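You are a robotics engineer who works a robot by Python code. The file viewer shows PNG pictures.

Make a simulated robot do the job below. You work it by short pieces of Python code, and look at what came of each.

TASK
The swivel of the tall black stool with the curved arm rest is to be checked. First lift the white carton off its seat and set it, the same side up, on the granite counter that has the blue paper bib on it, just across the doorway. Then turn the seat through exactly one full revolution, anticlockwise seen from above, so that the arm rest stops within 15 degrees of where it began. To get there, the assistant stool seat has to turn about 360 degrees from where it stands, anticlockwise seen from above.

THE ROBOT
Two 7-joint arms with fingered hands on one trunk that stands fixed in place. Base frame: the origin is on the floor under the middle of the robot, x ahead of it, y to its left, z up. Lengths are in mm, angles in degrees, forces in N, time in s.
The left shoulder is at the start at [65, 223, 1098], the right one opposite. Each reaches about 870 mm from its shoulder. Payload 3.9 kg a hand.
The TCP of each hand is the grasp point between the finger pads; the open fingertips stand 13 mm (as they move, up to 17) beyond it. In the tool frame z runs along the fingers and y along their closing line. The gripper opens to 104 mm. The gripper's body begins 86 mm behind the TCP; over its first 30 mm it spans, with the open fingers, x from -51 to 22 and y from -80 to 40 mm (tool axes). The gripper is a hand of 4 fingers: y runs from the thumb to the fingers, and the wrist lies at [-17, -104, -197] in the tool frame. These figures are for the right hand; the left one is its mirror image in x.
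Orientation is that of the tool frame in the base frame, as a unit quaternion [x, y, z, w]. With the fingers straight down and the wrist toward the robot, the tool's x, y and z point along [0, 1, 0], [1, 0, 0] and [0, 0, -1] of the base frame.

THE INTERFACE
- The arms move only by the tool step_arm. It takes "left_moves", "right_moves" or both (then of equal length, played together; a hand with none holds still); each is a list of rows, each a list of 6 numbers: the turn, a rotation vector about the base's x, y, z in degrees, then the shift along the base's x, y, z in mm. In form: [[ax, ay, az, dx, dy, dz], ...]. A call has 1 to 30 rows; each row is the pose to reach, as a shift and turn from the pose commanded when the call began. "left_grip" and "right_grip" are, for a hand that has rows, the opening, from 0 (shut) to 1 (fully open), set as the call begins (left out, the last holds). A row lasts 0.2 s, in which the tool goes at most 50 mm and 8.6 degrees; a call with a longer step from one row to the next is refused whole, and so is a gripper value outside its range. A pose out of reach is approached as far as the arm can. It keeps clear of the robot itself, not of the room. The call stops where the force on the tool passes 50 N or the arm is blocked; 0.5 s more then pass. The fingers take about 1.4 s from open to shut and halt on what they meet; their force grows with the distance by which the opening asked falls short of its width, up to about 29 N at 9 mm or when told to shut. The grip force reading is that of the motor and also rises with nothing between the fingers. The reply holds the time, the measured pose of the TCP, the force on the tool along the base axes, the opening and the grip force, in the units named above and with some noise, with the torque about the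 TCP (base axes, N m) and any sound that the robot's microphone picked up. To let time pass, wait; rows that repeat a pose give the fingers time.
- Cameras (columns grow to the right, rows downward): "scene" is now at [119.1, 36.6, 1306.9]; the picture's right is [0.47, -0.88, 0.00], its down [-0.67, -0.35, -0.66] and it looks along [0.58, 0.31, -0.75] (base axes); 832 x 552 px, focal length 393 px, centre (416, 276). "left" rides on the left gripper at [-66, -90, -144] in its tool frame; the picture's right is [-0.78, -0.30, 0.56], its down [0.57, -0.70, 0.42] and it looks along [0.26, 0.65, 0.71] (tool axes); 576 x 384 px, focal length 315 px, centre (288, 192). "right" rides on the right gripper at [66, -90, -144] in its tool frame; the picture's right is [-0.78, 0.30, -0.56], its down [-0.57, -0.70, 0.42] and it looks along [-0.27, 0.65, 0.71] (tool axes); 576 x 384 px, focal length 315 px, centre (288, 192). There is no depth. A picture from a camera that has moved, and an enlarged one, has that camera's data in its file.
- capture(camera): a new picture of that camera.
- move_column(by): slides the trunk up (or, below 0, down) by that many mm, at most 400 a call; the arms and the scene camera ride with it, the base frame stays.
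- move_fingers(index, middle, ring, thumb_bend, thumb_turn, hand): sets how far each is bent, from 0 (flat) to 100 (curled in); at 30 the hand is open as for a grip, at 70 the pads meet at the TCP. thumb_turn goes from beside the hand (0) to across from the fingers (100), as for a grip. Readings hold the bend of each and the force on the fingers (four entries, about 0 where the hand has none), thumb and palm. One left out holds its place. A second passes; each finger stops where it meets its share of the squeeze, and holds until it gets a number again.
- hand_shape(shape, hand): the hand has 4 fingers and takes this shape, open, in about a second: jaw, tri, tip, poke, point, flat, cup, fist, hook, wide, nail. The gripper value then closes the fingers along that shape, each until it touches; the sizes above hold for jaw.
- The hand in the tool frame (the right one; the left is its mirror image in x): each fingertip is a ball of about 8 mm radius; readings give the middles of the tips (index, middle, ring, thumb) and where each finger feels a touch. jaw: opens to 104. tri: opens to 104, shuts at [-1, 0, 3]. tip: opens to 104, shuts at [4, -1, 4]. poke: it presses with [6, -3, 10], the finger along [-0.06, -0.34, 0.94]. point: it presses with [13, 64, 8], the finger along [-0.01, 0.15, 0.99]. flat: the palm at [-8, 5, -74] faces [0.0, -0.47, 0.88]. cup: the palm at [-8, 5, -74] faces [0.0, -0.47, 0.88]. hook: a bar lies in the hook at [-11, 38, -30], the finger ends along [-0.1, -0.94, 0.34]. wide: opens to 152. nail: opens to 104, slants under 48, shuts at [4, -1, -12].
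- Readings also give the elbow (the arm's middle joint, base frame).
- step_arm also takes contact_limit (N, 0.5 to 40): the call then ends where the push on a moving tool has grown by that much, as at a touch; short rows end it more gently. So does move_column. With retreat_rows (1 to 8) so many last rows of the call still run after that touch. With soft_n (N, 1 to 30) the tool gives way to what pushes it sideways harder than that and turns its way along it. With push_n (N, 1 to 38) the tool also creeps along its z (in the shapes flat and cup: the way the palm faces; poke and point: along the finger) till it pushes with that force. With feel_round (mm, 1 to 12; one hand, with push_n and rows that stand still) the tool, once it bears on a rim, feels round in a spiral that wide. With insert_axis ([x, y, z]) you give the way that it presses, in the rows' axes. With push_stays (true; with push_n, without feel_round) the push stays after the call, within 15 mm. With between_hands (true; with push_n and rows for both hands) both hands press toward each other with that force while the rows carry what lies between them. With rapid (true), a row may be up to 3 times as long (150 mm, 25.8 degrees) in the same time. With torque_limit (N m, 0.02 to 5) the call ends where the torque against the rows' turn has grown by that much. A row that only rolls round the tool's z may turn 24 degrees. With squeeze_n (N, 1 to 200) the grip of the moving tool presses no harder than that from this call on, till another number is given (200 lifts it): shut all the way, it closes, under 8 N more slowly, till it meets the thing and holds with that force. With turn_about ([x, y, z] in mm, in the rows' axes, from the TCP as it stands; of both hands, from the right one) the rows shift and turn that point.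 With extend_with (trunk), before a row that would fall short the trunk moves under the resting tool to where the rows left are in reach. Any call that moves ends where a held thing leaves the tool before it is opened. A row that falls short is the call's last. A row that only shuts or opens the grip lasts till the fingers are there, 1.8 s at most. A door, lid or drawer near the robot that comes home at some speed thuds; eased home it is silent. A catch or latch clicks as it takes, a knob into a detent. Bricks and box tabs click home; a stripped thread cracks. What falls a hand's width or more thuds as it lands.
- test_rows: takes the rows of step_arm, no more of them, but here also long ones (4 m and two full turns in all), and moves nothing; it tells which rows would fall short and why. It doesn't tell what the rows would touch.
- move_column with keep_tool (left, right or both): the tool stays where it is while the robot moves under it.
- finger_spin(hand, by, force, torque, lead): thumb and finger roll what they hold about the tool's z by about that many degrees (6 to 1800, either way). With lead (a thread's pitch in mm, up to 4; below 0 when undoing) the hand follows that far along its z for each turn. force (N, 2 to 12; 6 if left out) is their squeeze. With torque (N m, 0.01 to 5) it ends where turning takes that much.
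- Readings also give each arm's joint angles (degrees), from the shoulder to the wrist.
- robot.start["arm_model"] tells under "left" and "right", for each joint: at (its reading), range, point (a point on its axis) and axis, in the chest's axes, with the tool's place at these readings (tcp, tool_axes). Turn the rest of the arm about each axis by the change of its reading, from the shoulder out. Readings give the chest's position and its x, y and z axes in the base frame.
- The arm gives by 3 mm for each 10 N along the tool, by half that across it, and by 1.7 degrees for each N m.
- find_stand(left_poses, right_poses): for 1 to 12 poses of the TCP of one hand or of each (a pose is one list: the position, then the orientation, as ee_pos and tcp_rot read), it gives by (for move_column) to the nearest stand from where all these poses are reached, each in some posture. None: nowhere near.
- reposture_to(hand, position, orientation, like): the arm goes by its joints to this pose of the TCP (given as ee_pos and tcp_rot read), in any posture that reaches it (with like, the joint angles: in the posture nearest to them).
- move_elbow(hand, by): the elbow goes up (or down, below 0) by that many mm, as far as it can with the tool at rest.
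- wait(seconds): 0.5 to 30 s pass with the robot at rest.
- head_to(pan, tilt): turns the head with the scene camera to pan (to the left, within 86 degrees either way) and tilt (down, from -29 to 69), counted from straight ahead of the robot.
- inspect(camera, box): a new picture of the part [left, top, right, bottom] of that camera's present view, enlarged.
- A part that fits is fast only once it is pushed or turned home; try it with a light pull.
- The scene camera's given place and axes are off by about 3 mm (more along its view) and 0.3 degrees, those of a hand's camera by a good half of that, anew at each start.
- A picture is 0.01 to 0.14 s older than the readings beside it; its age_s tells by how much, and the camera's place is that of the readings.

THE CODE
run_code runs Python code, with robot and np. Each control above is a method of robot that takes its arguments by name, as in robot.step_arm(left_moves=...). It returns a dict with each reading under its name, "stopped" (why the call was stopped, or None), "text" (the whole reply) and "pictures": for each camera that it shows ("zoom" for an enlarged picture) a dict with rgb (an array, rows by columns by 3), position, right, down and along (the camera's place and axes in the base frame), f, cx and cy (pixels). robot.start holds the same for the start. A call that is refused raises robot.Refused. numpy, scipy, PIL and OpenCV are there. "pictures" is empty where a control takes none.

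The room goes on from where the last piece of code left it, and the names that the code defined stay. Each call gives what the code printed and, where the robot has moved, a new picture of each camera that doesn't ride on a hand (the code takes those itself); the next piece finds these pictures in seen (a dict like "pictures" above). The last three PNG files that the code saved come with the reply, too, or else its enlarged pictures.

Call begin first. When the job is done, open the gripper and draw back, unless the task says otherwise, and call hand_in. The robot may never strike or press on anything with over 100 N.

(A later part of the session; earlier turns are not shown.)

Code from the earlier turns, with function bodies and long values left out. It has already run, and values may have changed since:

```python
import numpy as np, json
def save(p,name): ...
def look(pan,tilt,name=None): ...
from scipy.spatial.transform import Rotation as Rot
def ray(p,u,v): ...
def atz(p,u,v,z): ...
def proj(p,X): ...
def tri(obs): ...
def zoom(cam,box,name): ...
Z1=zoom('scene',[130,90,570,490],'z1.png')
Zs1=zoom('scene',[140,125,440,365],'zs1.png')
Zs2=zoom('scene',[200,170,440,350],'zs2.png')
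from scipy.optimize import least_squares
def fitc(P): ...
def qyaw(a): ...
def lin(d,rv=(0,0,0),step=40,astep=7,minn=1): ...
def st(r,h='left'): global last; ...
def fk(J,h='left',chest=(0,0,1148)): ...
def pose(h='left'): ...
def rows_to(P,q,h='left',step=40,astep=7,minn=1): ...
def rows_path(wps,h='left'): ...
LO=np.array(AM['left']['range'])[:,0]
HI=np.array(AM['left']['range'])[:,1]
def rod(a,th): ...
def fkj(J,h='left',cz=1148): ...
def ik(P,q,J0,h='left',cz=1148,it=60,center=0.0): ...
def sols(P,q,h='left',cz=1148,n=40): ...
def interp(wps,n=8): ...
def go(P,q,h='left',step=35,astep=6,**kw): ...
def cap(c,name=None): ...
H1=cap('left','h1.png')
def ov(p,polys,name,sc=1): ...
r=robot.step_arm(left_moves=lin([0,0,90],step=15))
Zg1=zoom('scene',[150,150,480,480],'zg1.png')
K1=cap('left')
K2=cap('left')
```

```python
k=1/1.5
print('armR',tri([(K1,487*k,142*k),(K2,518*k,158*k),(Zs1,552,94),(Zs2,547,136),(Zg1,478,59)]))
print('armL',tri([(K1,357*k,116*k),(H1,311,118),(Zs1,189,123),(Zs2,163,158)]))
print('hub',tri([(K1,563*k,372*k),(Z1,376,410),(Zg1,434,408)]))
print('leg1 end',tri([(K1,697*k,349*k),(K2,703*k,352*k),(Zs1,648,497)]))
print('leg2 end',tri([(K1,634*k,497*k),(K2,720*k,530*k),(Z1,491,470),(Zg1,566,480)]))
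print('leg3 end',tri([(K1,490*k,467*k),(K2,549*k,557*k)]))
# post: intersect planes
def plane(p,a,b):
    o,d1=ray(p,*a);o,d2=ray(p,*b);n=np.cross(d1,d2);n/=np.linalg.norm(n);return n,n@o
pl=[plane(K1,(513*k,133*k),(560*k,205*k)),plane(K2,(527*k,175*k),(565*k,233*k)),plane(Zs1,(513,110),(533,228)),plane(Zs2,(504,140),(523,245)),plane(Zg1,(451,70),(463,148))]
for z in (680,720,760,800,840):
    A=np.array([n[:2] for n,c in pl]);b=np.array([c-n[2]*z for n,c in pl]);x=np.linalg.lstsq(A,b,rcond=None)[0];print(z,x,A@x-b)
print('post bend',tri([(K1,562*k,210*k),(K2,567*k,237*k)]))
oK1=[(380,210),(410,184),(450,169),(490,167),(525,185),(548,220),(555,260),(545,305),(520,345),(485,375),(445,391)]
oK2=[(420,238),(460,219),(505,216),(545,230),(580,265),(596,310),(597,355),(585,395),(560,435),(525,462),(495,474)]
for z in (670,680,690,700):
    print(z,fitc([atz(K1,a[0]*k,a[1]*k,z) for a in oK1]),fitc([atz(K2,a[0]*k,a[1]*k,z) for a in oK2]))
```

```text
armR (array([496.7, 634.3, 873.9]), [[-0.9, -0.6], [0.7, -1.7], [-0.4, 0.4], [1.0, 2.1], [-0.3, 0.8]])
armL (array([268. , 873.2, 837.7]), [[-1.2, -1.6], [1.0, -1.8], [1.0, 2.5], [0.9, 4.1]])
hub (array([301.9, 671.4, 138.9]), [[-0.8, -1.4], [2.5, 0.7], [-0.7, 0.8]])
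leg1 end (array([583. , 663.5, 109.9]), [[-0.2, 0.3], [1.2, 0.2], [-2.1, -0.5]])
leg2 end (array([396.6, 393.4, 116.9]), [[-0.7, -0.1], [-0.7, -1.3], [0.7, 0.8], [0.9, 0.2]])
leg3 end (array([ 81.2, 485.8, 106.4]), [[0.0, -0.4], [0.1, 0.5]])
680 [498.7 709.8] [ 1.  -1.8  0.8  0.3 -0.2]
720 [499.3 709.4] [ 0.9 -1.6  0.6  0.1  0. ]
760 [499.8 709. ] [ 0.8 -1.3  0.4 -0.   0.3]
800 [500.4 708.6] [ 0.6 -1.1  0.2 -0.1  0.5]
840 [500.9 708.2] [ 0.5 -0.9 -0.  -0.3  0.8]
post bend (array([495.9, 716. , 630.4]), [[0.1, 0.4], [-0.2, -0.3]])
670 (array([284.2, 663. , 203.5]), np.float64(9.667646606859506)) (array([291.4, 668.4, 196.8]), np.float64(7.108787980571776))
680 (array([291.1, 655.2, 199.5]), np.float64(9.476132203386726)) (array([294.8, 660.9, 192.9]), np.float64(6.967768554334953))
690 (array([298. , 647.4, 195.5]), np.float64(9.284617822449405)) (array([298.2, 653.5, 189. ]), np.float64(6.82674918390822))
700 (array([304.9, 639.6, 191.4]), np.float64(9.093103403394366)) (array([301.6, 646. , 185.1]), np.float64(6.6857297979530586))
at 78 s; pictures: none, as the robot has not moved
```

```python
C=np.array([298.,657.])
sil=[(Zs1,1,[(228,73),(285,52),(340,39),(395,33),(450,33),(495,38),(530,52),(245,127),(300,111),(350,100),(400,95),(450,96),(495,102)]),
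(Zs2,1,[(197,102),(250,73),(310,56),(370,49),(430,50),(485,60),(530,83),(225,152),(280,129),(335,118),(385,114),(440,118),(485,131)]),
(K1,k,[(385,77),(420,58),(455,54),(485,60),(505,78),(514,105),(395,113),(430,101),(455,101),(466,112)]),
(K2,k,[(350,152),(385,125),(420,106),(455,99),(485,98),(515,113),(365,188),(400,165),(440,152),(470,151),(495,162)]),
(H1,1,[(345,73),(385,53),(430,36),(480,24),(540,18),(370,110),(420,97),(470,90),(520,91),(560,100)])]
rays=[ray(p,u*s_,v*s_) for p,s_,L in sil for u,v in L]
def cl(q,th,c=None,off=0):
    c=C if c is None else c
    x=(np.array(th,float)-45)/50;r=q[0]+q[1]*x+q[2]*x*x;z=q[3]+q[4]*x+q[5]*x*x
    a=np.radians(np.array(th,float)+off)
    return np.stack([c[0]+r*np.cos(a),c[1]+r*np.sin(a),z],-1)
ths=np.linspace(-6.5,98,200)
def res(q):
    X=cl(q,ths);out=[]
    for o,d in rays:
        D=np.linalg.norm(np.cross(X-o,d),axis=1);i=D.argmin();out.append(D[i]-q[6]-q[7]*((ths[i]-45)/50)**2)
    return np.r_[out,X[0]-[496.7,634.3,873.9],X[-1]-[268,873.2,837.7]]
f=least_squares(res,[210,9,0,856,-18,0,28,0]);QA=f.x;print(QA,np.std(f.fun));print(f.fun)
print(cl(QA,[0,15,30,45,60,75,90]))
```

```text
[209.8   7.9   0.2 850.6 -18.    5.2  27.9  -5.4] 2.947697625781296
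[ 2.2  2.6  2.4  1.5  1.3  2.2 -1.  -3.5 -2.4 -2.6 -1.6  0.2  1.1  3.   5.9  5.1  3.8  4.   5.3  2.6 -5.1 -6.2 -4.3 -3.3 -2.3 -0.5 -5.4 -2.1 -2.8  0.5  2.
  1.7  4.2  1.8 -0.9 -1.5 -4.5 -3.6 -1.6 -2.9 -0.6 -2.9  3.7  2.   3.2  2.8  0.7 -2.8 -3.6 -3.4 -3.3 -3.7  2.6  3.6  2.1  1.3  3.   1.9 -0.2  0.8 -0.4  0.1
 -0.3]
[[500.9 657.  871. ]
 [496.1 710.1 863.3]
 [477.7 760.7 856.5]
 [446.4 805.4 850.6]
 [404.1 840.8 845.7]
 [353.6 864.3 841.7]
 [298.  874.1 838.7]]
at 78 s; pictures: none, as the robot has not moved
```

```python
def gp(th,r=210,z=848,c=None):
    c=C if c is None else c
    a=np.radians(th);return np.array([c[0]+r*np.cos(a),c[1]+r*np.sin(a),z])
def run(J,th0,off,cz,sg=1,mx=400):
    th=th0;out=[]
    while abs(th-th0)<mx:
        J2,e,pts=ik(gp(th+5*sg),qyaw(th+5*sg+off),J,cz=cz,center=4,it=25)
        if e>1 or np.abs(J2-J).max()>22 or np.minimum(J2-LO,HI-J2).min()<3: break
        J=J2;th+=5*sg
    return th,J
import time
t0=time.time()
for cz in (1150,1300):
  for th0,off in ((45,0),(45,-180),(225,0),(225,-180),(315,0),(315,-180)):
    S=sols(gp(th0),qyaw(th0+off),cz=cz,n=14)
    for J,el,mg in S:
        if mg<4: continue
        a,_=run(J,th0,off,cz,-1);b,Jb=run(J,th0,off,cz,1)
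        if b-a>=120: print(cz,th0,off,'J',J.round(),'elb',el.round(),'range',a,b)
print(time.time()-t0)
```

```text
1150 45 0 J [ 64.  43. 123.  59. 133.  57. 118.] elb [ 304.  399. 1085.] range -240 105
1150 45 0 J [  4.  85. -18.  61.  77. -40.  26.] elb [ 107.  509. 1117.] range -135 190
1150 45 0 J [  13.   59.   43.   40. -143.   60.  165.] elb [ 142.  478. 1029.] range -145 45
1150 45 0 J [ 38.  94. -88.  43. -31.  27. 162.] elb [ 141.  506. 1165.] range -295 50
1150 45 0 J [ 69.  50. 121.  37. -67. -50. -40.] elb [ 300.  416. 1123.] range -45 265
1150 225 0 J [  62.    8.  110.  103.  -93. -110.  115.] elb [ 339.  245. 1017.] range -25 265
1150 225 0 J [ 70.   9. 112. 125.  75. 103. -84.] elb [ 357.  239. 1052.] range 120 465
1150 225 0 J [ 23. 130. -87. 107. -43.  72.   3.] elb [  45.  464. 1311.] range 65 410
1150 315 0 J [   5.   34.   35.   99.   64. -104.  -56.] elb [119. 397. 923.] range 225 510
1150 315 0 J [   4.   39.   40.   78. -115.   99.  105.] elb [110. 418. 938.] range 215 400
1150 315 0 J [ 82.  15. 123. 100. 121. 107.  33.] elb [ 375.  249. 1115.] range 120 465
1150 315 0 J [-22.  91.   8.  97. 123. -53. -59.] elb [  61.  513. 1157.] range 225 515
1150 315 0 J [  81.  108. -110.   96.  149.  -43.  -76.] elb [ 110.  499. 1239.] range 210 545
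1150 315 0 J [  65.  108. -111.   88.  -12.   44.   77.] elb [ 105.  502. 1228.] range 65 410
1300 225 0 J [ 75.  25. 142. 108.  75.  73. -70.] elb [ 357.  301. 1237.] range 90 390
1300 225 0 J [ -6. 104. -64.  90. -46.  61.   6.] elb [  76.  510. 1344.] range 90 385
1300 225 0 J [  33.  107.  -93.  108.  126.  -58. -154.] elb [  97.  506. 1362.] range 210 400
1300 225 0 J [-43.  77.  -0.  85. -79.  84.  17.] elb [ -21.  498. 1260.] range 90 380
1300 225 0 J [ -42.   57.   15.  107.   83. -101. -142.] elb [ -66.  459. 1190.] range 200 395
1300 225 0 J [  49.    3.  115.   88.  -75. -103.  130.] elb [ 294.  239. 1105.] range 90 260
1300 315 0 J [   7.   26.   46.   63. -131.   90.   85.] elb [ 128.  366. 1053.] range 90 375
1300 315 0 J [  60.   87. -126.   78.   25.   37.   45.] elb [ 184.  494. 1314.] range 90 390
1300 315 0 J [ 16.  85. -64.  69. -16.  40.  71.] elb [ 124.  506. 1255.] range 90 385
42.674206256866455
at 78 s; pictures: none, as the robot has not moved
```

```python
for cz in (1080,1140,1200):
    J,e,pts=ik(gp(225),qyaw(225),[23,130,-87,107,-43,72,3],cz=cz,center=6)
    a,Ja=run(J,225,0,cz,-1);b,Jb=run(J,225,0,cz,1)
    print(cz,'range',a,b,Ja,Jb)
cz=1140
J,e,pts=ik(gp(225),qyaw(225),[23,130,-87,107,-43,72,3],cz=cz,center=6)
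a,J=run(J,225,0,cz,-1)
PLAN={}
for th in range(a,420,5):
    J,e,pts=ik(gp(th),qyaw(th),J,cz=cz,center=4,it=25);PLAN[th]=J
    if th%20==5 : print(th,J,round(e,1),pts[3],pts[5])
```

```text
1080 range 65 405 [  21.9  102.4  -61.8   42.8  -59.6   38.2 -165.3] [ 42.  101.  -83.6  45.7 -41.7  34.6 168.2]
1140 range 65 410 [  15.2   94.4  -53.1   38.3  -64.7   35.1 -165. ] [ 44.2  95.9 -97.9  43.2 -30.2  27.1 167.3]
1200 range 65 415 [  15.2   84.5  -49.3   29.9  -68.8   32.6 -168.1] [  42.8   88.4 -109.5   38.3  -13.3   21.3  163.3]
65 [  14.4   94.2  -51.6   38.2  -65.6   35.4 -164.8] 0.0 [ 114.6  510.6 1145.7] [ 327.4  759.7 1044.5]
85 [   8.2  100.6  -54.9   43.4  -71.6   37.7 -137.8] 0.0 [  97.8  510.7 1172.4] [ 290.4  763.6 1044.6]
105 [   1.7  108.5  -59.7   52.5  -72.4   41.4 -112.7] 0.0 [  86.   505.1 1208.2] [ 254.4  754.6 1044.6]
125 [ -2.7 116.5 -65.1  63.6 -69.5  46.  -91.3] 0.0 [  82.3  493.9 1244.4] [ 223.7  733.8 1044.6]
145 [ -3.9 123.4 -70.1  75.1 -65.   51.5 -72.7] 0.0 [  82.2  480.  1275.2] [ 201.9  703.8 1044.6]
165 [ -2.9 128.9 -73.8  86.1 -59.5  57.5 -55.6] 0.0 [  81.1  466.1 1299. ] [ 191.6  668.1 1044.6]
185 [ -0.2 132.7 -75.9  95.9 -53.   63.3 -38.5] 0.0 [  77.2  454.8 1315.2] [ 194.3  631.  1044.6]
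205 [  3.7 134.5 -76.6 103.6 -45.   67.8 -20.5] 0.0 [  71.1  449.2 1322.6] [ 209.4  597.1 1044.6]
225 [  8.2 133.8 -76.  108.5 -36.   69.5  -1.4] 0.0 [  65.1  451.5 1319.7] [ 235.2  570.4 1044.6]
245 [ 12.3 130.5 -74.  109.9 -26.7  67.4  18.1] 0.0 [  63.4  461.3 1306.4] [ 268.6  554.2 1044.6]
265 [ 15.1 125.2 -70.7 107.6 -18.6  62.1  36.7] 0.0 [  68.3  475.  1285. ] [ 305.5  550.3 1044.6]
285 [ 16.3 118.8 -66.5 101.7 -13.4  55.2  54.3] 0.0 [  78.1  488.6 1258.3] [ 341.5  559.3 1044.6]
305 [ 17.  111.9 -62.3  92.8 -12.4  48.4  71.6] 0.0 [  89.7  499.5 1228.4] [ 372.3  580.1 1044.6]
325 [ 19.1 105.3 -60.4  81.7 -15.5  42.6  89.3] 0.0 [ 102.   506.3 1199. ] [ 394.1  610.2 1044.6]
345 [ 23.6 100.  -62.5  70.  -20.2  37.9 106.5] 0.0 [ 115.5  508.6 1176.4] [ 404.3  645.8 1044.6]
365 [ 29.1  96.6 -68.5  58.8 -24.2  33.9 123.4] 0.0 [ 128.4  508.  1163.3] [ 401.7  682.9 1044.6]
385 [ 34.9  95.1 -78.3  49.5 -27.   30.4 141.1] 0.0 [ 137.5  506.7 1158.8] [ 386.6  716.8 1044.6]
405 [ 41.2  95.5 -92.   43.8 -30.   27.8 161.9] 0.0 [ 140.4  505.9 1163. ] [ 360.8  743.5 1044.5]
at 78 s; pictures: none, as the robot has not moved
```

```python
J=PLAN[70]
for f in np.linspace(0,1,12):
    P=gp(70,214,842)*(1-f)+np.array([400,680,1060])*f
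    J,e,pts=ik(P,qyaw(70),J,cz=1140,center=4)
print(J,e,pts[3])
r=robot.reposture_to(hand='left',position=[400,680,1060],orientation=qyaw(70),like=J.tolist());st(r)
wps=[(gp(70,214,960),qyaw(70)),(gp(70,214,840),qyaw(70))]+[(gp(t,214,840),qyaw(t)) for t in range(80,241,10)]
print(robot.test_rows(left_moves=rows_path(wps))['text'])
```

```text
[  26.7  134.7  -52.    85.9  -75.5   53.2 -128.8] 0.004252796403508902 [  44.6  445.3 1325.5]
t 82.9 stop None | pos [ 399.6  680.3 1059.4] rot [0.174, 0.985, -0.001, 0.0] F [ 0.   0.4 -0.5] T [-0.03, 0.0, 0.0] gap 102.6 gf 0.0
   J [  27.2  134.5  -52.1   85.7  -75.8   53.7 -128.9] elb [  41.8  446.2 1328.7] chest [   0.3   -0.7 1139.7] ff [0.0, 0.0, 0.0, 0.0, 0.1, 0.1]
every row is in reach
left fingertips at the last pose, as now bent (base frame): [[154.0, 430.0, 837.0], [171.0, 414.0, 837.0], [192.0, 402.0, 840.0], [221.0, 523.0, 839.0]]
at 83 s; pictures: scene
```

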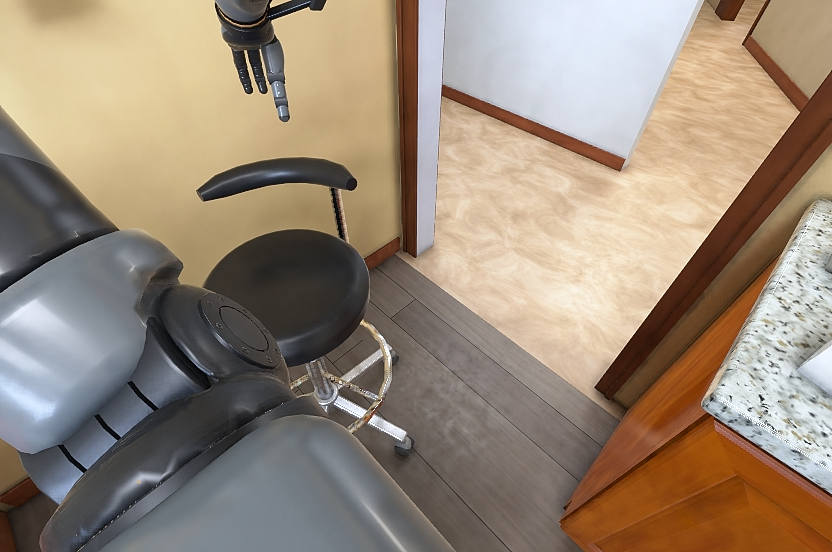

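```python
REF=cap('scene');REFa=zoom('scene',[170,130,410,290],'refa.png');REFb=zoom('scene',[260,320,470,470],'refb.png')
go(gp(70,214,1000),qyaw(70),step=30)
go(gp(70,214,920),qyaw(70),step=20)
L1=cap('left');ov(L1,[cl(QA,np.arange(-5,100,5))],'l1.png',1.5)
```

```text
refa.png (552, 832, 3) {'position': [105.8, 55.9, 1350.5], 'right': [0.707, -0.707, 0.0], 'down': [-0.525, -0.525, -0.67], 'along': [0.474, 0.473, -0.742], 'f': 1354.9, 'cx': 850.7, 'cy': 503.7, 'age_s': 0.023}
refb.png (552, 832, 3) {'position': [105.8, 55.9, 1350.5], 'right': [0.707, -0.707, 0.0], 'down': [-0.525, -0.525, -0.67], 'along': [0.474, 0.473, -0.742], 'f': 1445.2, 'cx': 603.7, 'cy': -161.9, 'age_s': 0.023}
t 84.8 stop None | pos [373.5 856.8 999.7] rot [0.174, 0.985, -0.002, -0.001] F [-0.5 -1.2 -0.1] T [0.01, 0.05, -0.01] gap 102.6 gf 0.1
   J [  29.   108.4  -60.1   40.8  -65.5   49.8 -162.1] elb [ 102.6  501.4 1218.1] chest [   0.4   -0.2 1139.7] ff [0.1, 0.1, 0.0, 0.1, 0.1, 0.0]
    ["left joints allow a turn about the tool's z of: [0.0, -50.0]"]
t 86.2 stop None | pos [369.4 858.5 920.5] rot [0.173, 0.985, 0.002, 0.001] F [-0.5  0.1 -0.4] T [0.0, 0.02, 0.06] gap 102.6 gf 0.1
   J [  22.5  104.1  -63.5   42.3  -60.7   39.6 -160.4] elb [ 104.6  505.1 1195.3] chest [   0.1   -0.9 1139.7] ff [0.0, 0.0, 0.0, 0.0, 0.1, 0.1]
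    ["left joints allow a turn about the tool's z of: [0.0, -50.0]"]
at 86 s; pictures: scene, refa.png, refb.png, l1.png
```

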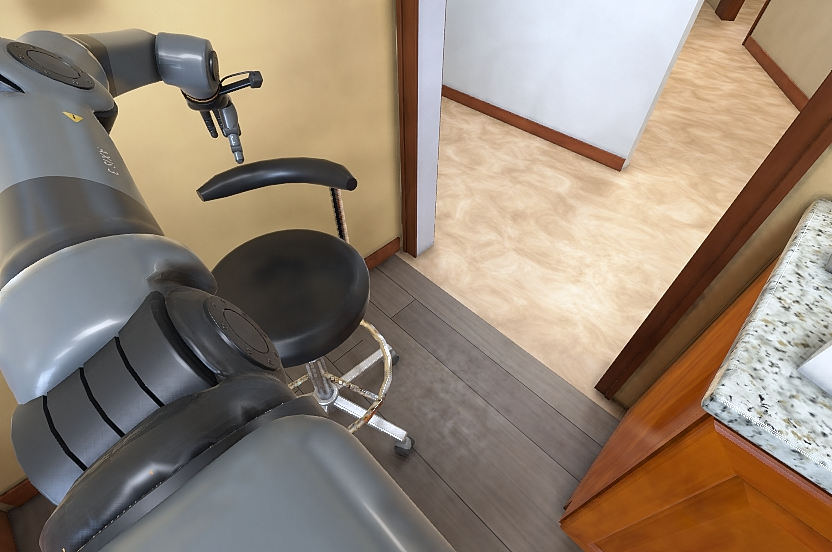

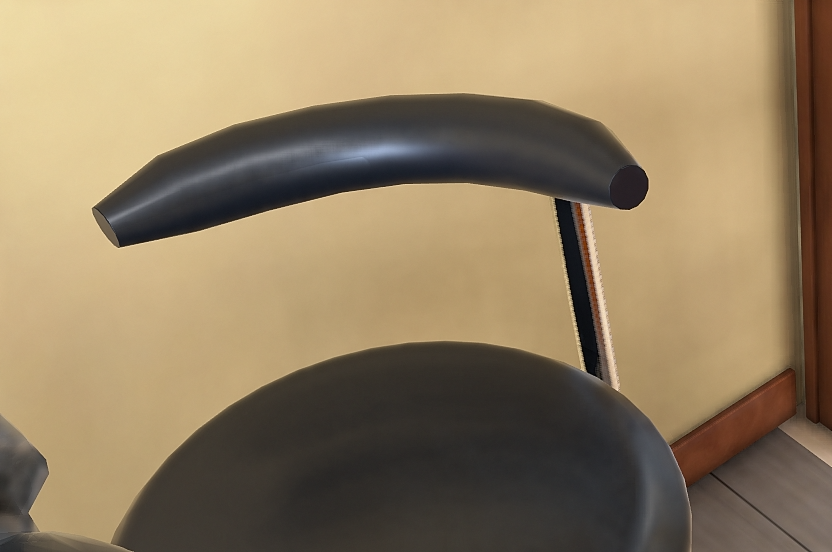

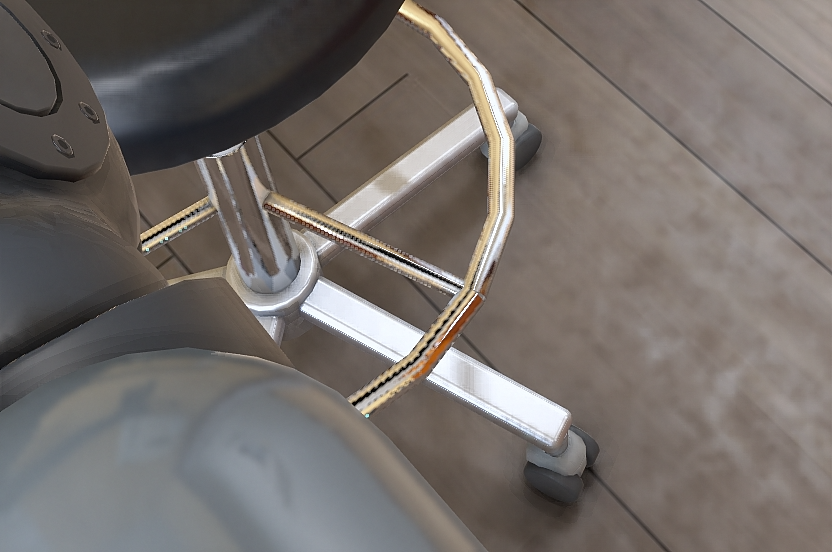

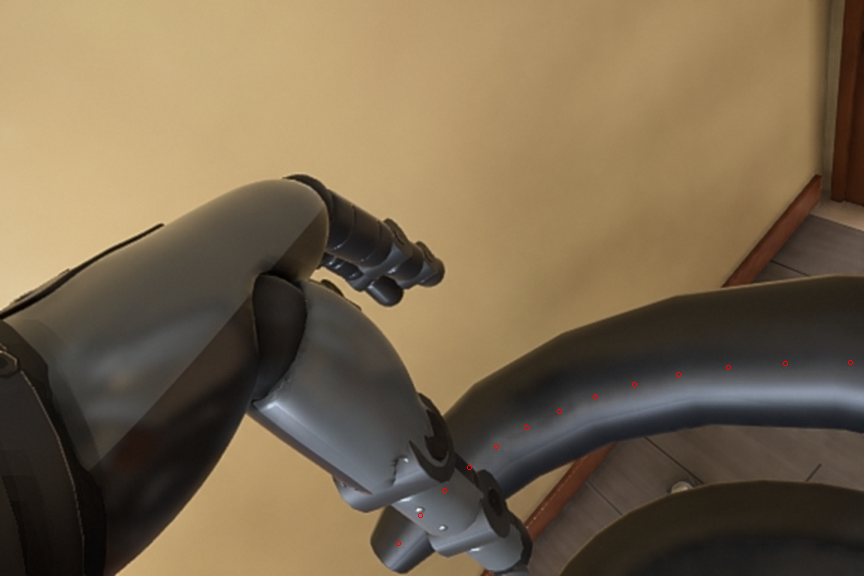

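```python
r=go(gp(70,215,838),qyaw(70),step=12,contact_limit=4)
L2=cap('left');ov(L2,[cl(QA,np.arange(-5,100,5))],'l2.png',1.5)
if r['stopped'] is None:
    r=robot.step_arm(left_moves=[[0]*6],left_grip=0,squeeze_n=7);st(r)
    r=robot.wait(seconds=1);st(r);print(r['left_fingertips'])
    L3=cap('left');ov(L3,[cl(QA,np.arange(-5,100,5))],'l3.png',1.5)
```

```text
t 89.9 stop None | pos [372.  859.2 837.7] rot [0.173, 0.985, 0.002, 0.001] F [-0.1  0.4  0.1] T [0.01, 0.01, 0.0] gap 102.6 gf 0.0
   J [  20.4   94.5  -64.4   36.8  -61.1   33.5 -160.5] elb [ 122.6  510.3 1145.3] chest [   0.3   -0.6 1139.7] ff [0.0, 0.0, 0.0, 0.0, 0.0, 0.0]
    ["left joints allow a turn about the tool's z of: [0.0, -40.0]"]
t 95.0 stop None | pos [372.2 861.  839.1] rot [0.172, 0.985, 0.003, 0.001] F [ 2.1  5.  -0.3] T [0.01, 0.0, -0.03] gap 77.1 gf 7.0
   J [  20.5   94.4  -64.4   36.5  -61.1   33.5 -160.7] elb [ 122.6  510.3 1145.3] chest [   1.4    1.1 1139.9] ff [2.0, 1.9, 0.4, 0.1, 0.1, 0.1]
    ["left joints allow a turn about the tool's z of: [0.0, -40.0]"]
t 96.1 stop None | pos [372.1 861.1 839.1] rot [0.172, 0.985, 0.003, 0.001] F [2.3 5.1 0.4] T [-0.01, -0.01, -0.02] gap 77.1 gf 7.0
   J [  20.5   94.4  -64.4   36.5  -61.1   33.5 -160.7] elb [ 122.6  510.3 1145.3] chest [   1.4    1.1 1139.9] ff [2.1, 1.8, 0.4, 0.0, 0.0, 0.0]
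[[-10.6, 39.5, 4.2], [11.3, 40.6, 4.3], [32.5, 37.1, 0.7], [-1.9, -42.0, 5.0]]
at 96 s; pictures: scene, l2.png, l3.png
```

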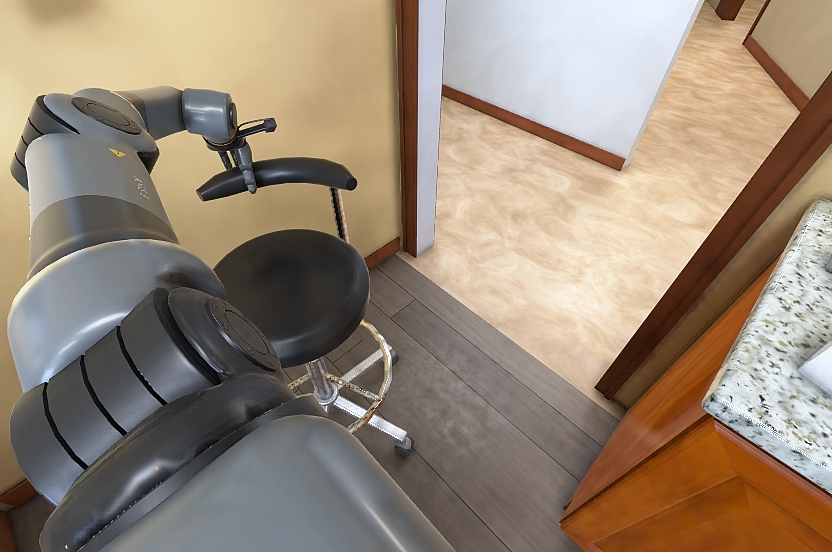

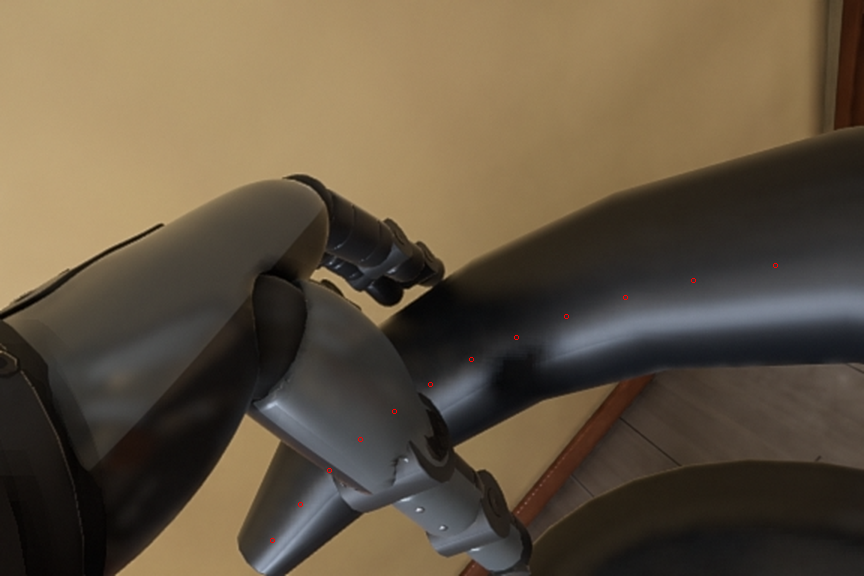

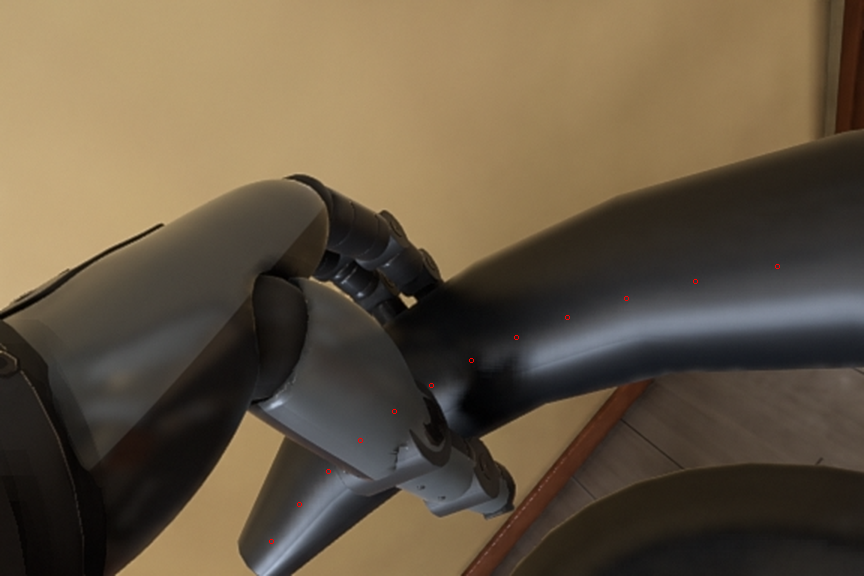

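```python
def rt(r):
    p=np.array(r['left_ee_pos']);d=p[:2]-C;a=np.arctan2(d[1],d[0]);er=np.array([np.cos(a),np.sin(a),0]);et=np.array([-np.sin(a),np.cos(a),0])
    F=np.array(r['left_force']);y=Rot.from_quat(r['left_tcp_rot']).as_matrix()[:,1]
    print('th %.1f r %.1f z %.1f yaw %.1f | Fr %.1f Ft %.1f Fz %.1f Tz %.2f | gap %.1f gf %.1f'%(np.degrees(a)%360,np.hypot(*d),p[2],np.degrees(np.arctan2(y[1],y[0]))%360,F@er,F@et,F[2],r['left_torque'][2],r['left_finger_gap'],r['left_grasp_force']),r['left_finger forces'],'tipsY',[t[1] for t in r['left_fingertips']],r['stopped'] or '')
    return F@er,F@et,er,et
for i in range(6):
    Fr,Ft,er,et=rt(r)
    if abs(Fr)<1.2 and r['left_finger forces'][4]>2: break
    robot.step_arm(left_moves=[[0,0,0,*(er*2.0*np.sign(Fr))]])
    r=robot.wait(seconds=0.8)
last=r;rt(r)
```

```text
th 70.0 r 217.1 z 839.1 yaw 70.2 | Fr 5.6 Ft -0.4 Fz 0.4 Tz -0.02 | gap 77.1 gf 7.0 [2.1, 1.8, 0.4, 0.0, 0.0, 0.0] tipsY [39.5, 40.6, 37.1, -42.0] 
th 69.5 r 217.5 z 837.1 yaw 70.2 | Fr 5.0 Ft -0.7 Fz -0.6 Tz -0.03 | gap 69.3 gf 6.4 [2.5, 2.1, 0.2, 0.1, 0.0, 0.0] tipsY [36.3, 38.0, 34.5, -38.6] 
th 70.0 r 221.7 z 836.9 yaw 70.1 | Fr 4.9 Ft -0.3 Fz -0.1 Tz 0.00 | gap 58.3 gf 7.0 [2.8, 2.4, 0.5, 0.0, 0.2, 0.1] tipsY [34.1, 35.9, 32.4, -37.4] 
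th 69.8 r 224.1 z 835.9 yaw 70.1 | Fr 4.1 Ft -0.3 Fz 0.6 Tz -0.02 | gap 55.3 gf 6.8 [4.1, 3.5, 0.2, 0.0, 3.7, 0.1] tipsY [32.2, 33.4, 30.6, -37.4] 
th 70.0 r 224.4 z 836.4 yaw 70.0 | Fr 1.7 Ft 0.1 Fz -0.1 Tz -0.07 | gap 52.3 gf 7.2 [3.2, 2.9, 0.0, 0.0, 4.9, 0.1] tipsY [30.8, 33.2, 29.8, -38.5] 
th 69.7 r 225.1 z 837.3 yaw 70.0 | Fr -2.4 Ft -0.5 Fz 0.2 Tz -0.05 | gap 51.9 gf 7.4 [2.0, 1.8, 0.0, 0.0, 6.3, 0.0] tipsY [30.4, 32.0, 29.8, -40.5] 
th 70.4 r 223.8 z 838.3 yaw 70.0 | Fr 2.9 Ft -1.1 Fz -0.4 Tz -0.03 | gap 51.8 gf 7.5 [3.7, 3.3, 0.0, 0.0, 4.2, 0.0] tipsY [30.6, 33.5, 29.8, -39.2]
at 108 s; pictures: scene
```

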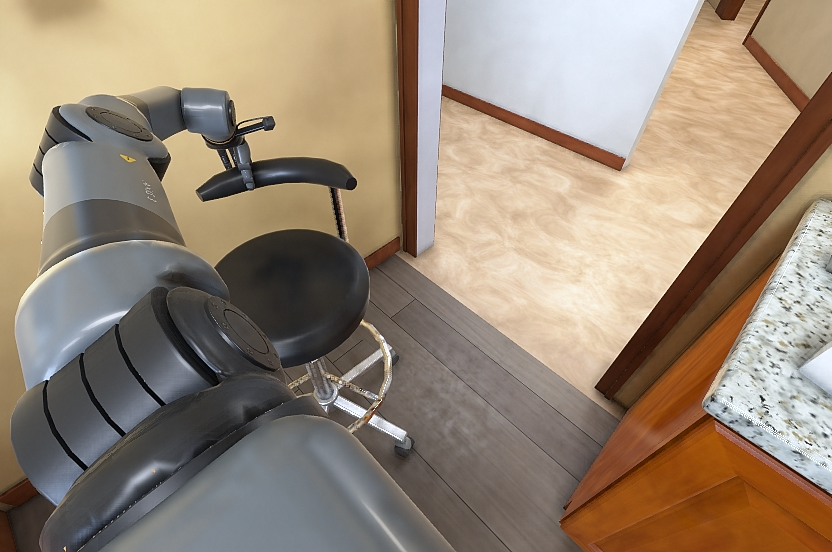

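```python
TH=70.;RC=223.;LOG=[]
def turn(dth,dr=0,per=2.0,**kw):
    global TH,RC,last
    n=int(np.ceil(abs(dth)/per));p0=gp(TH,RC,0)
    rows=[[0,0,dth*i/n,*(gp(TH+dth*i/n,RC+dr*i/n,0)-p0)] for i in range(1,n+1)]
    r=robot.step_arm(left_moves=rows,**kw);last=r
    bad=r['stopped'] or ('out of reach' in r['text'])
    if bad: st(r)
    TH+=dth;RC+=dr
    rt(r)
    r=robot.wait(seconds=0.5);last=r
    Fr,Ft,_,_=rt(r);LOG.append((TH,RC,Fr,Ft,*r['left_ee_pos']))
    return bad,Fr,Ft
turn(10,1.3,per=1.0)
print(last['left_joint angles'])
L4=cap('left');ov(L4,[cl(QA,np.arange(-5,100,5),off=10)],'l4.png',1.5)
Zb=zoom('scene',[260,320,470,470],'zb.png')
```

```text
th 80.0 r 225.6 z 837.7 yaw 79.9 | Fr -0.3 Ft 0.5 Fz 0.6 Tz 0.00 | gap 51.7 gf 6.8 [2.9, 2.5, 0.1, 0.0, 5.1, 0.0] tipsY [30.2, 32.0, 29.8, -39.9] 
th 80.0 r 225.5 z 837.6 yaw 79.9 | Fr 0.2 Ft 0.7 Fz -0.1 Tz 0.02 | gap 51.7 gf 6.8 [3.0, 2.5, 0.1, 0.0, 5.1, 0.1] tipsY [30.2, 32.0, 29.8, -39.9] 
[20.0, 94.8, -66.7, 34.0, -63.3, 36.4, -151.2]
zb.png (552, 832, 3) {'position': [106.1, 56.8, 1350.4], 'right': [0.707, -0.707, 0.0], 'down': [-0.525, -0.525, -0.669], 'along': [0.474, 0.473, -0.743], 'f': 1445.2, 'cx': 603.7, 'cy': -161.9, 'age_s': 0.021}
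at 111 s; pictures: scene, l4.png, zb.png
```

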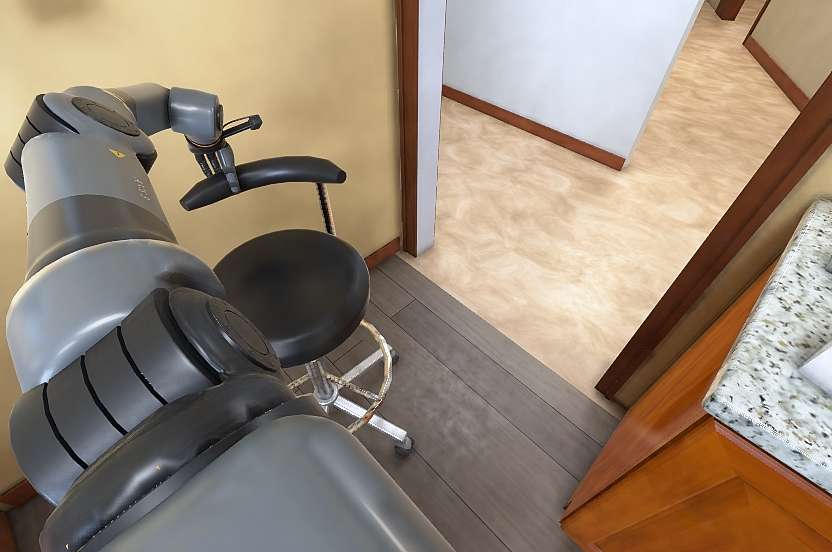

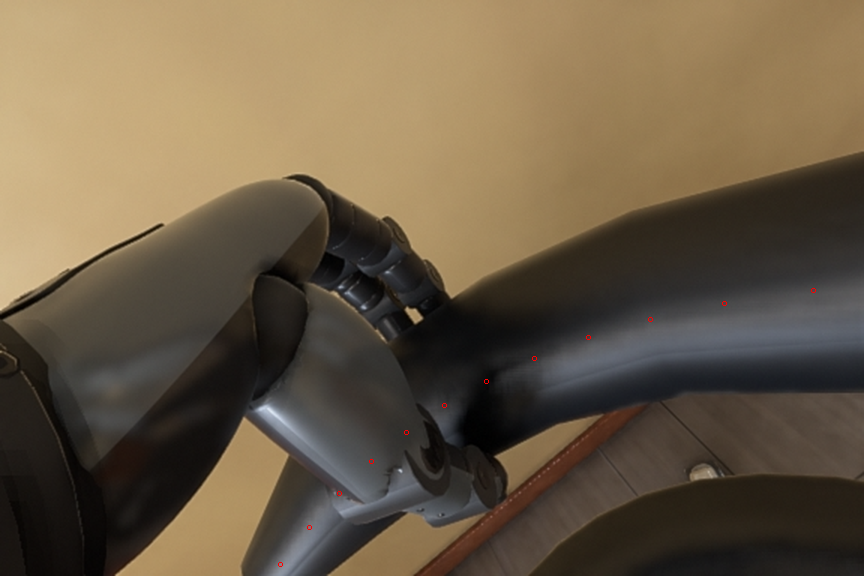

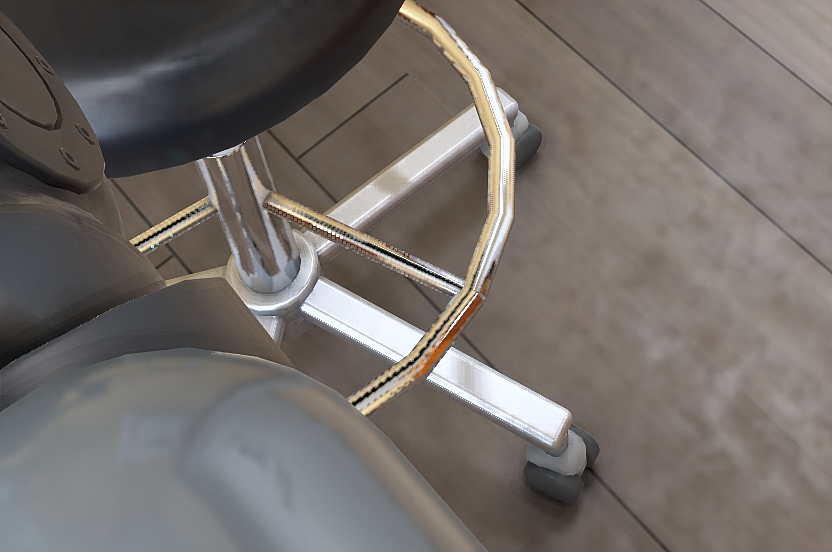

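```python
def stroke(to,step=10):
    Fr=LOG[-1][2]
    while TH<to-0.01:
        bad,Fr,Ft=turn(min(step,to-TH),float(np.clip(Fr/2.5,-3,3)),per=2.0)
        if bad or abs(Fr)>10 or abs(Ft)>7: print('halt');break
    print(TH,RC,last['left_joint angles'],last['left_elbow'],last['chest position'])
stroke(160)
L5=cap('left');ov(L5,[cl(QA,np.arange(-5,100,5),off=TH-70)],'l5.png',1.5)
Zb=zoom('scene',[260,320,470,470],'zb.png')
```

```text
th 89.7 r 225.0 z 838.3 yaw 89.9 | Fr -2.4 Ft 0.2 Fz 0.4 Tz 0.00 | gap 51.7 gf 7.0 [2.3, 1.8, 0.1, 0.1, 6.0, 0.0] tipsY [30.4, 32.0, 29.8, -39.9] 
th 89.7 r 225.1 z 838.3 yaw 89.9 | Fr -2.1 Ft -0.5 Fz -0.1 Tz -0.04 | gap 51.7 gf 6.9 [2.2, 1.7, 0.1, 0.2, 6.1, 0.0] tipsY [30.4, 32.0, 29.8, -39.9] 
th 99.9 r 224.9 z 838.1 yaw 100.1 | Fr -0.8 Ft 0.3 Fz 1.6 Tz 0.04 | gap 56.4 gf 6.7 [2.5, 3.0, 0.0, 0.0, 5.7, 0.0] tipsY [30.3, 32.0, 28.6, -39.8] 
th 100.0 r 224.9 z 838.1 yaw 100.1 | Fr 0.9 Ft 0.3 Fz 2.3 Tz 0.01 | gap 56.1 gf 7.0 [2.5, 3.1, 0.1, 0.0, 5.5, 0.0] tipsY [30.3, 32.0, 28.6, -39.8] 
th 109.6 r 224.2 z 839.8 yaw 110.1 | Fr -0.9 Ft 0.7 Fz 2.6 Tz 0.01 | gap 55.6 gf 7.0 [2.2, 2.4, 0.1, 0.0, 6.5, 0.0] tipsY [30.0, 32.0, 27.5, -39.8] 
th 109.6 r 224.3 z 839.8 yaw 110.1 | Fr -1.5 Ft -0.0 Fz 1.6 Tz -0.02 | gap 55.6 gf 7.6 [2.3, 2.5, 0.1, 0.1, 6.2, 0.0] tipsY [30.0, 32.0, 27.5, -39.8] 
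th 119.7 r 223.9 z 839.7 yaw 119.8 | Fr -2.8 Ft -0.4 Fz 0.7 Tz -0.02 | gap 55.7 gf 7.0 [2.1, 2.2, 0.0, 0.1, 6.4, 0.1] tipsY [30.0, 31.9, 27.5, -39.8] 
th 119.7 r 224.0 z 839.8 yaw 119.8 | Fr -2.4 Ft 0.3 Fz -0.1 Tz -0.01 | gap 55.7 gf 7.3 [2.0, 2.1, 0.0, 0.0, 6.5, 0.0] tipsY [30.0, 31.9, 27.5, -39.8] 
th 129.5 r 223.3 z 839.3 yaw 130.0 | Fr -1.6 Ft -0.2 Fz 2.4 Tz -0.02 | gap 55.7 gf 7.2 [2.4, 2.5, 0.0, 0.1, 6.0, 0.0] tipsY [30.0, 31.9, 27.5, -39.8] 
th 129.4 r 223.2 z 839.2 yaw 130.0 | Fr -2.0 Ft 0.4 Fz 2.2 Tz -0.04 | gap 55.7 gf 7.3 [2.3, 2.6, 0.0, 0.0, 6.0, 0.0] tipsY [30.0, 31.9, 27.5, -39.8] 
th 139.7 r 222.5 z 839.0 yaw 139.8 | Fr 0.2 Ft -1.0 Fz 2.7 Tz -0.02 | gap 55.7 gf 7.3 [2.6, 2.9, 0.0, 0.0, 5.7, 0.1] tipsY [30.0, 31.7, 27.5, -39.8] 
th 139.7 r 222.5 z 839.0 yaw 140.0 | Fr -0.2 Ft -0.4 Fz 2.4 Tz -0.03 | gap 55.7 gf 6.7 [2.6, 2.8, 0.0, 0.1, 5.5, 0.0] tipsY [30.0, 31.7, 27.5, -39.8] 
th 149.5 r 222.1 z 839.2 yaw 149.9 | Fr 0.3 Ft -0.9 Fz -0.3 Tz -0.04 | gap 55.7 gf 7.0 [2.6, 2.9, 0.1, 0.1, 5.5, 0.0] tipsY [30.0, 31.7, 27.5, -39.8] 
th 149.5 r 222.2 z 839.1 yaw 149.9 | Fr 0.6 Ft -0.4 Fz 0.2 Tz -0.02 | gap 55.7 gf 7.6 [2.6, 2.9, 0.1, 0.0, 5.5, 0.0] tipsY [30.0, 31.7, 27.5, -39.8] 
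th 159.9 r 220.9 z 838.1 yaw 159.9 | Fr -0.7 Ft -0.8 Fz 3.1 Tz -0.03 | gap 55.7 gf 6.7 [2.3, 2.6, 0.1, 0.0, 6.2, 0.0] tipsY [30.0, 30.9, 27.5, -39.8] 
th 159.9 r 220.9 z 838.1 yaw 160.0 | Fr -1.8 Ft -0.4 Fz 2.4 Tz -0.03 | gap 55.7 gf 6.7 [2.1, 2.5, 0.0, 0.0, 6.2, 0.0] tipsY [30.0, 30.9, 27.5, -39.8] 
160.0 221.70619042729726 [8.7, 125.4, -82.4, 82.2, -66.3, 57.3, -59.0] [67.6, 478.8, 1282.1] [-0.3, 0.1, 1138.8]
zb.png (552, 832, 3) {'position': [106.1, 55.3, 1349.8], 'right': [0.707, -0.708, -0.0], 'down': [-0.526, -0.524, -0.67], 'along': [0.474, 0.474, -0.742], 'f': 1445.2, 'cx': 603.7, 'cy': -161.9, 'age_s': 0.024}
at 127 s; pictures: scene, l5.png, zb.png
```

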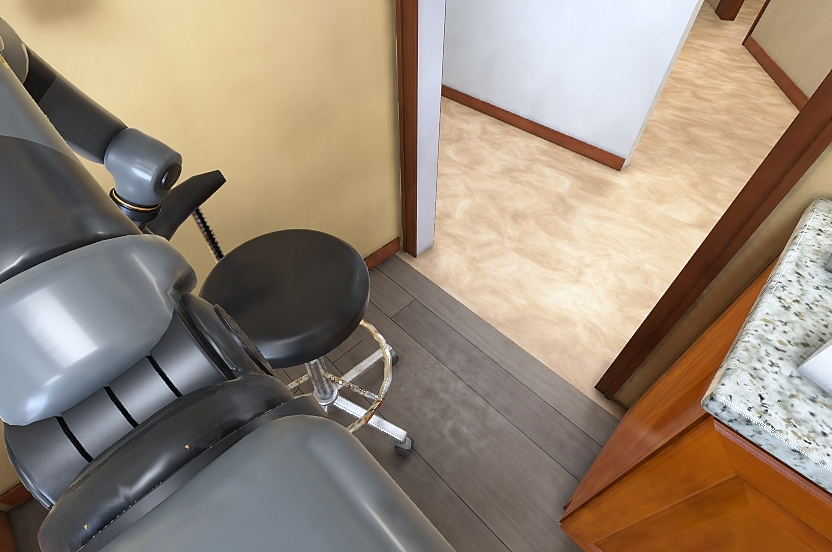

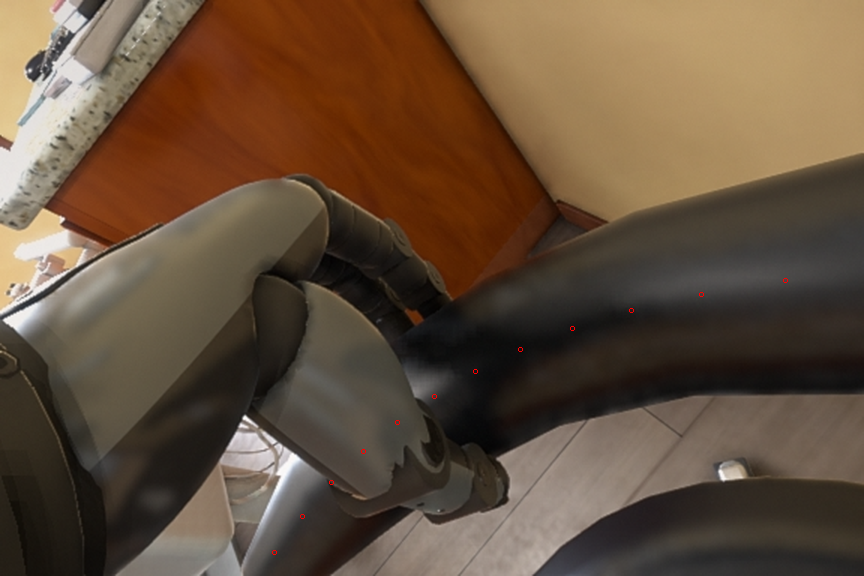

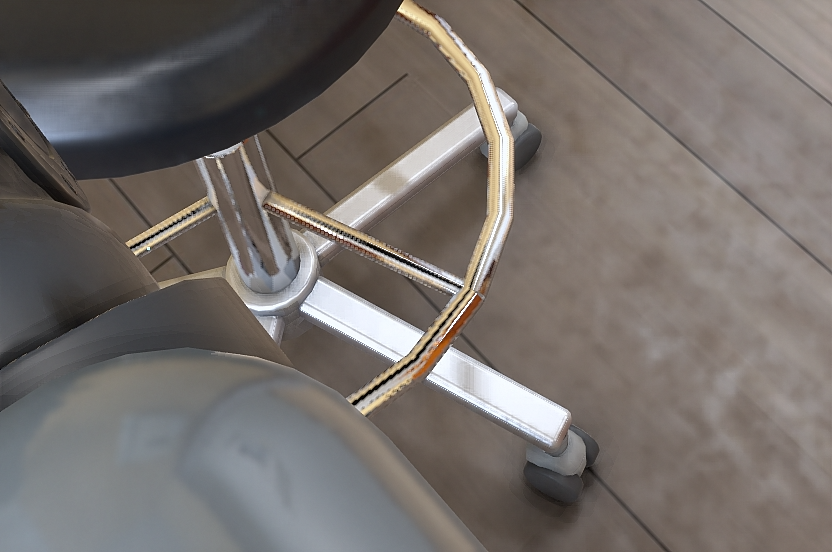

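```python
print(robot.test_rows(left_moves=rows_path([(gp(t,220,838),qyaw(t)) for t in range(170,401,10)]))['text'])
stroke(250)
L6=cap('left');ov(L6,[cl(QA,np.arange(-5,100,5),off=TH-70)],'l6.png',1.5)
```

```text
left hand would fall short: row 18, 19, 20, 21, 22, 23, 24 (row 18: joint 3 at its end (1 is at the shoulder); short by 31.0 mm and 264.0 degrees; another posture of the arm reaches the last pose; with extend_with the robot looks for a place from which the rows are in reach)
left fingertips at the last pose, as now bent (base frame): [[494.0, 811.0, 834.0], [482.0, 827.0, 834.0], [466.0, 842.0, 838.0], [435.0, 773.0, 834.0]]
th 169.5 r 221.4 z 838.2 yaw 169.9 | Fr -1.2 Ft -1.3 Fz 1.5 Tz -0.02 | gap 55.7 gf 7.6 [2.3, 2.4, 0.0, 0.2, 6.3, 0.0] tipsY [30.0, 30.9, 27.5, -39.8] 
th 169.5 r 221.5 z 838.2 yaw 170.0 | Fr -1.4 Ft -0.4 Fz 1.7 Tz -0.01 | gap 55.7 gf 6.4 [2.2, 2.3, 0.0, 0.0, 6.5, 0.0] tipsY [30.0, 30.9, 27.5, -39.8] 
th 179.9 r 220.1 z 838.4 yaw 179.8 | Fr -2.0 Ft 0.2 Fz -0.5 Tz -0.01 | gap 56.7 gf 7.1 [1.9, 2.1, 0.2, 0.1, 5.8, 0.1] tipsY [29.8, 32.6, 27.5, -39.8] 
th 179.9 r 220.0 z 838.4 yaw 179.9 | Fr 0.0 Ft 0.0 Fz -0.2 Tz -0.05 | gap 56.7 gf 7.0 [2.3, 2.4, 0.4, 0.1, 5.4, 0.0] tipsY [29.8, 32.5, 27.5, -39.8] 
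th 189.8 r 218.7 z 838.5 yaw 189.8 | Fr -2.7 Ft -1.4 Fz 0.8 Tz 0.05 | gap 56.5 gf 7.3 [2.1, 1.7, 0.6, 0.0, 5.5, 0.0] tipsY [29.8, 32.0, 27.5, -40.1] 
th 189.9 r 218.7 z 838.7 yaw 189.8 | Fr -1.6 Ft 0.8 Fz 0.1 Tz -0.02 | gap 55.8 gf 6.9 [2.0, 2.0, 0.5, 0.0, 5.6, 0.1] tipsY [29.8, 32.0, 27.5, -40.0] 
th 199.8 r 218.3 z 838.2 yaw 199.8 | Fr -0.7 Ft 0.1 Fz 0.8 Tz -0.06 | gap 55.9 gf 7.0 [2.1, 2.3, 0.6, 0.0, 5.7, 0.1] tipsY [29.8, 32.0, 27.5, -40.0] 
th 199.8 r 218.3 z 838.2 yaw 199.8 | Fr -1.0 Ft 0.1 Fz 0.1 Tz -0.05 | gap 55.9 gf 7.1 [2.2, 2.3, 0.7, 0.1, 5.6, 0.1] tipsY [29.8, 32.0, 27.5, -40.0] 
th 209.5 r 218.3 z 838.8 yaw 209.9 | Fr -0.2 Ft -1.3 Fz -0.2 Tz -0.02 | gap 55.8 gf 6.8 [2.3, 2.3, 0.6, 0.1, 5.5, 0.1] tipsY [29.8, 32.0, 27.5, -40.0] 
th 209.5 r 218.2 z 838.9 yaw 209.9 | Fr 0.2 Ft -0.1 Fz 0.0 Tz 0.00 | gap 55.8 gf 7.2 [2.4, 2.5, 0.8, 0.1, 5.2, 0.0] tipsY [29.8, 32.0, 27.5, -40.0] 
th 220.0 r 217.1 z 838.4 yaw 219.9 | Fr -0.2 Ft 0.2 Fz 2.0 Tz -0.14 | gap 55.6 gf 6.4 [2.1, 2.4, 1.0, 0.0, 6.0, 0.0] tipsY [29.8, 32.0, 27.5, -40.0] 
th 219.9 r 217.2 z 838.3 yaw 219.9 | Fr -0.6 Ft -0.0 Fz 1.8 Tz -0.08 | gap 55.6 gf 7.0 [2.1, 2.4, 0.9, 0.0, 6.1, 0.0] tipsY [29.8, 32.0, 27.5, -40.0] 
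th 229.5 r 218.8 z 838.7 yaw 229.9 | Fr -1.0 Ft -0.2 Fz -1.2 Tz -0.06 | gap 54.3 gf 7.3 [2.3, 2.0, 0.7, 0.0, 5.8, 0.0] tipsY [29.6, 32.0, 27.5, -40.6] 
th 229.5 r 218.8 z 838.4 yaw 229.9 | Fr -0.3 Ft 0.2 Fz -1.6 Tz -0.05 | gap 52.6 gf 7.7 [2.5, 2.2, 1.0, 0.0, 5.6, 0.0] tipsY [29.6, 32.3, 27.5, -40.6] 
th 240.2 r 218.4 z 837.8 yaw 239.7 | Fr 1.0 Ft -0.5 Fz 1.7 Tz -0.09 | gap 56.3 gf 7.0 [2.6, 2.6, 1.2, 0.0, 5.5, 0.1] tipsY [30.6, 32.1, 27.5, -40.7] 
th 240.2 r 218.3 z 837.8 yaw 239.7 | Fr 1.6 Ft -0.2 Fz 0.3 Tz -0.10 | gap 56.3 gf 7.2 [2.8, 2.6, 1.3, 0.0, 5.3, 0.0] tipsY [30.6, 32.1, 27.5, -40.7] 
th 250.3 r 218.6 z 838.5 yaw 249.7 | Fr 0.3 Ft 0.2 Fz 0.1 Tz -0.05 | gap 53.1 gf 7.5 [2.5, 2.6, 0.7, 0.0, 5.7, 0.0] tipsY [30.3, 31.6, 27.5, -40.2] 
th 250.3 r 218.6 z 838.5 yaw 249.7 | Fr -0.1 Ft -0.4 Fz -0.1 Tz -0.01 | gap 53.1 gf 7.2 [2.5, 2.6, 0.7, 0.0, 5.7, 0.0] tipsY [30.3, 31.6, 27.5, -40.2] 
250.0 219.79252919539036 [13.5, 128.1, -73.9, 110.6, -25.5, 64.8, 23.6] [62.8, 470.8, 1292.6] [-0.4, -0.1, 1140.1]
at 144 s; pictures: scene, l6.png
```

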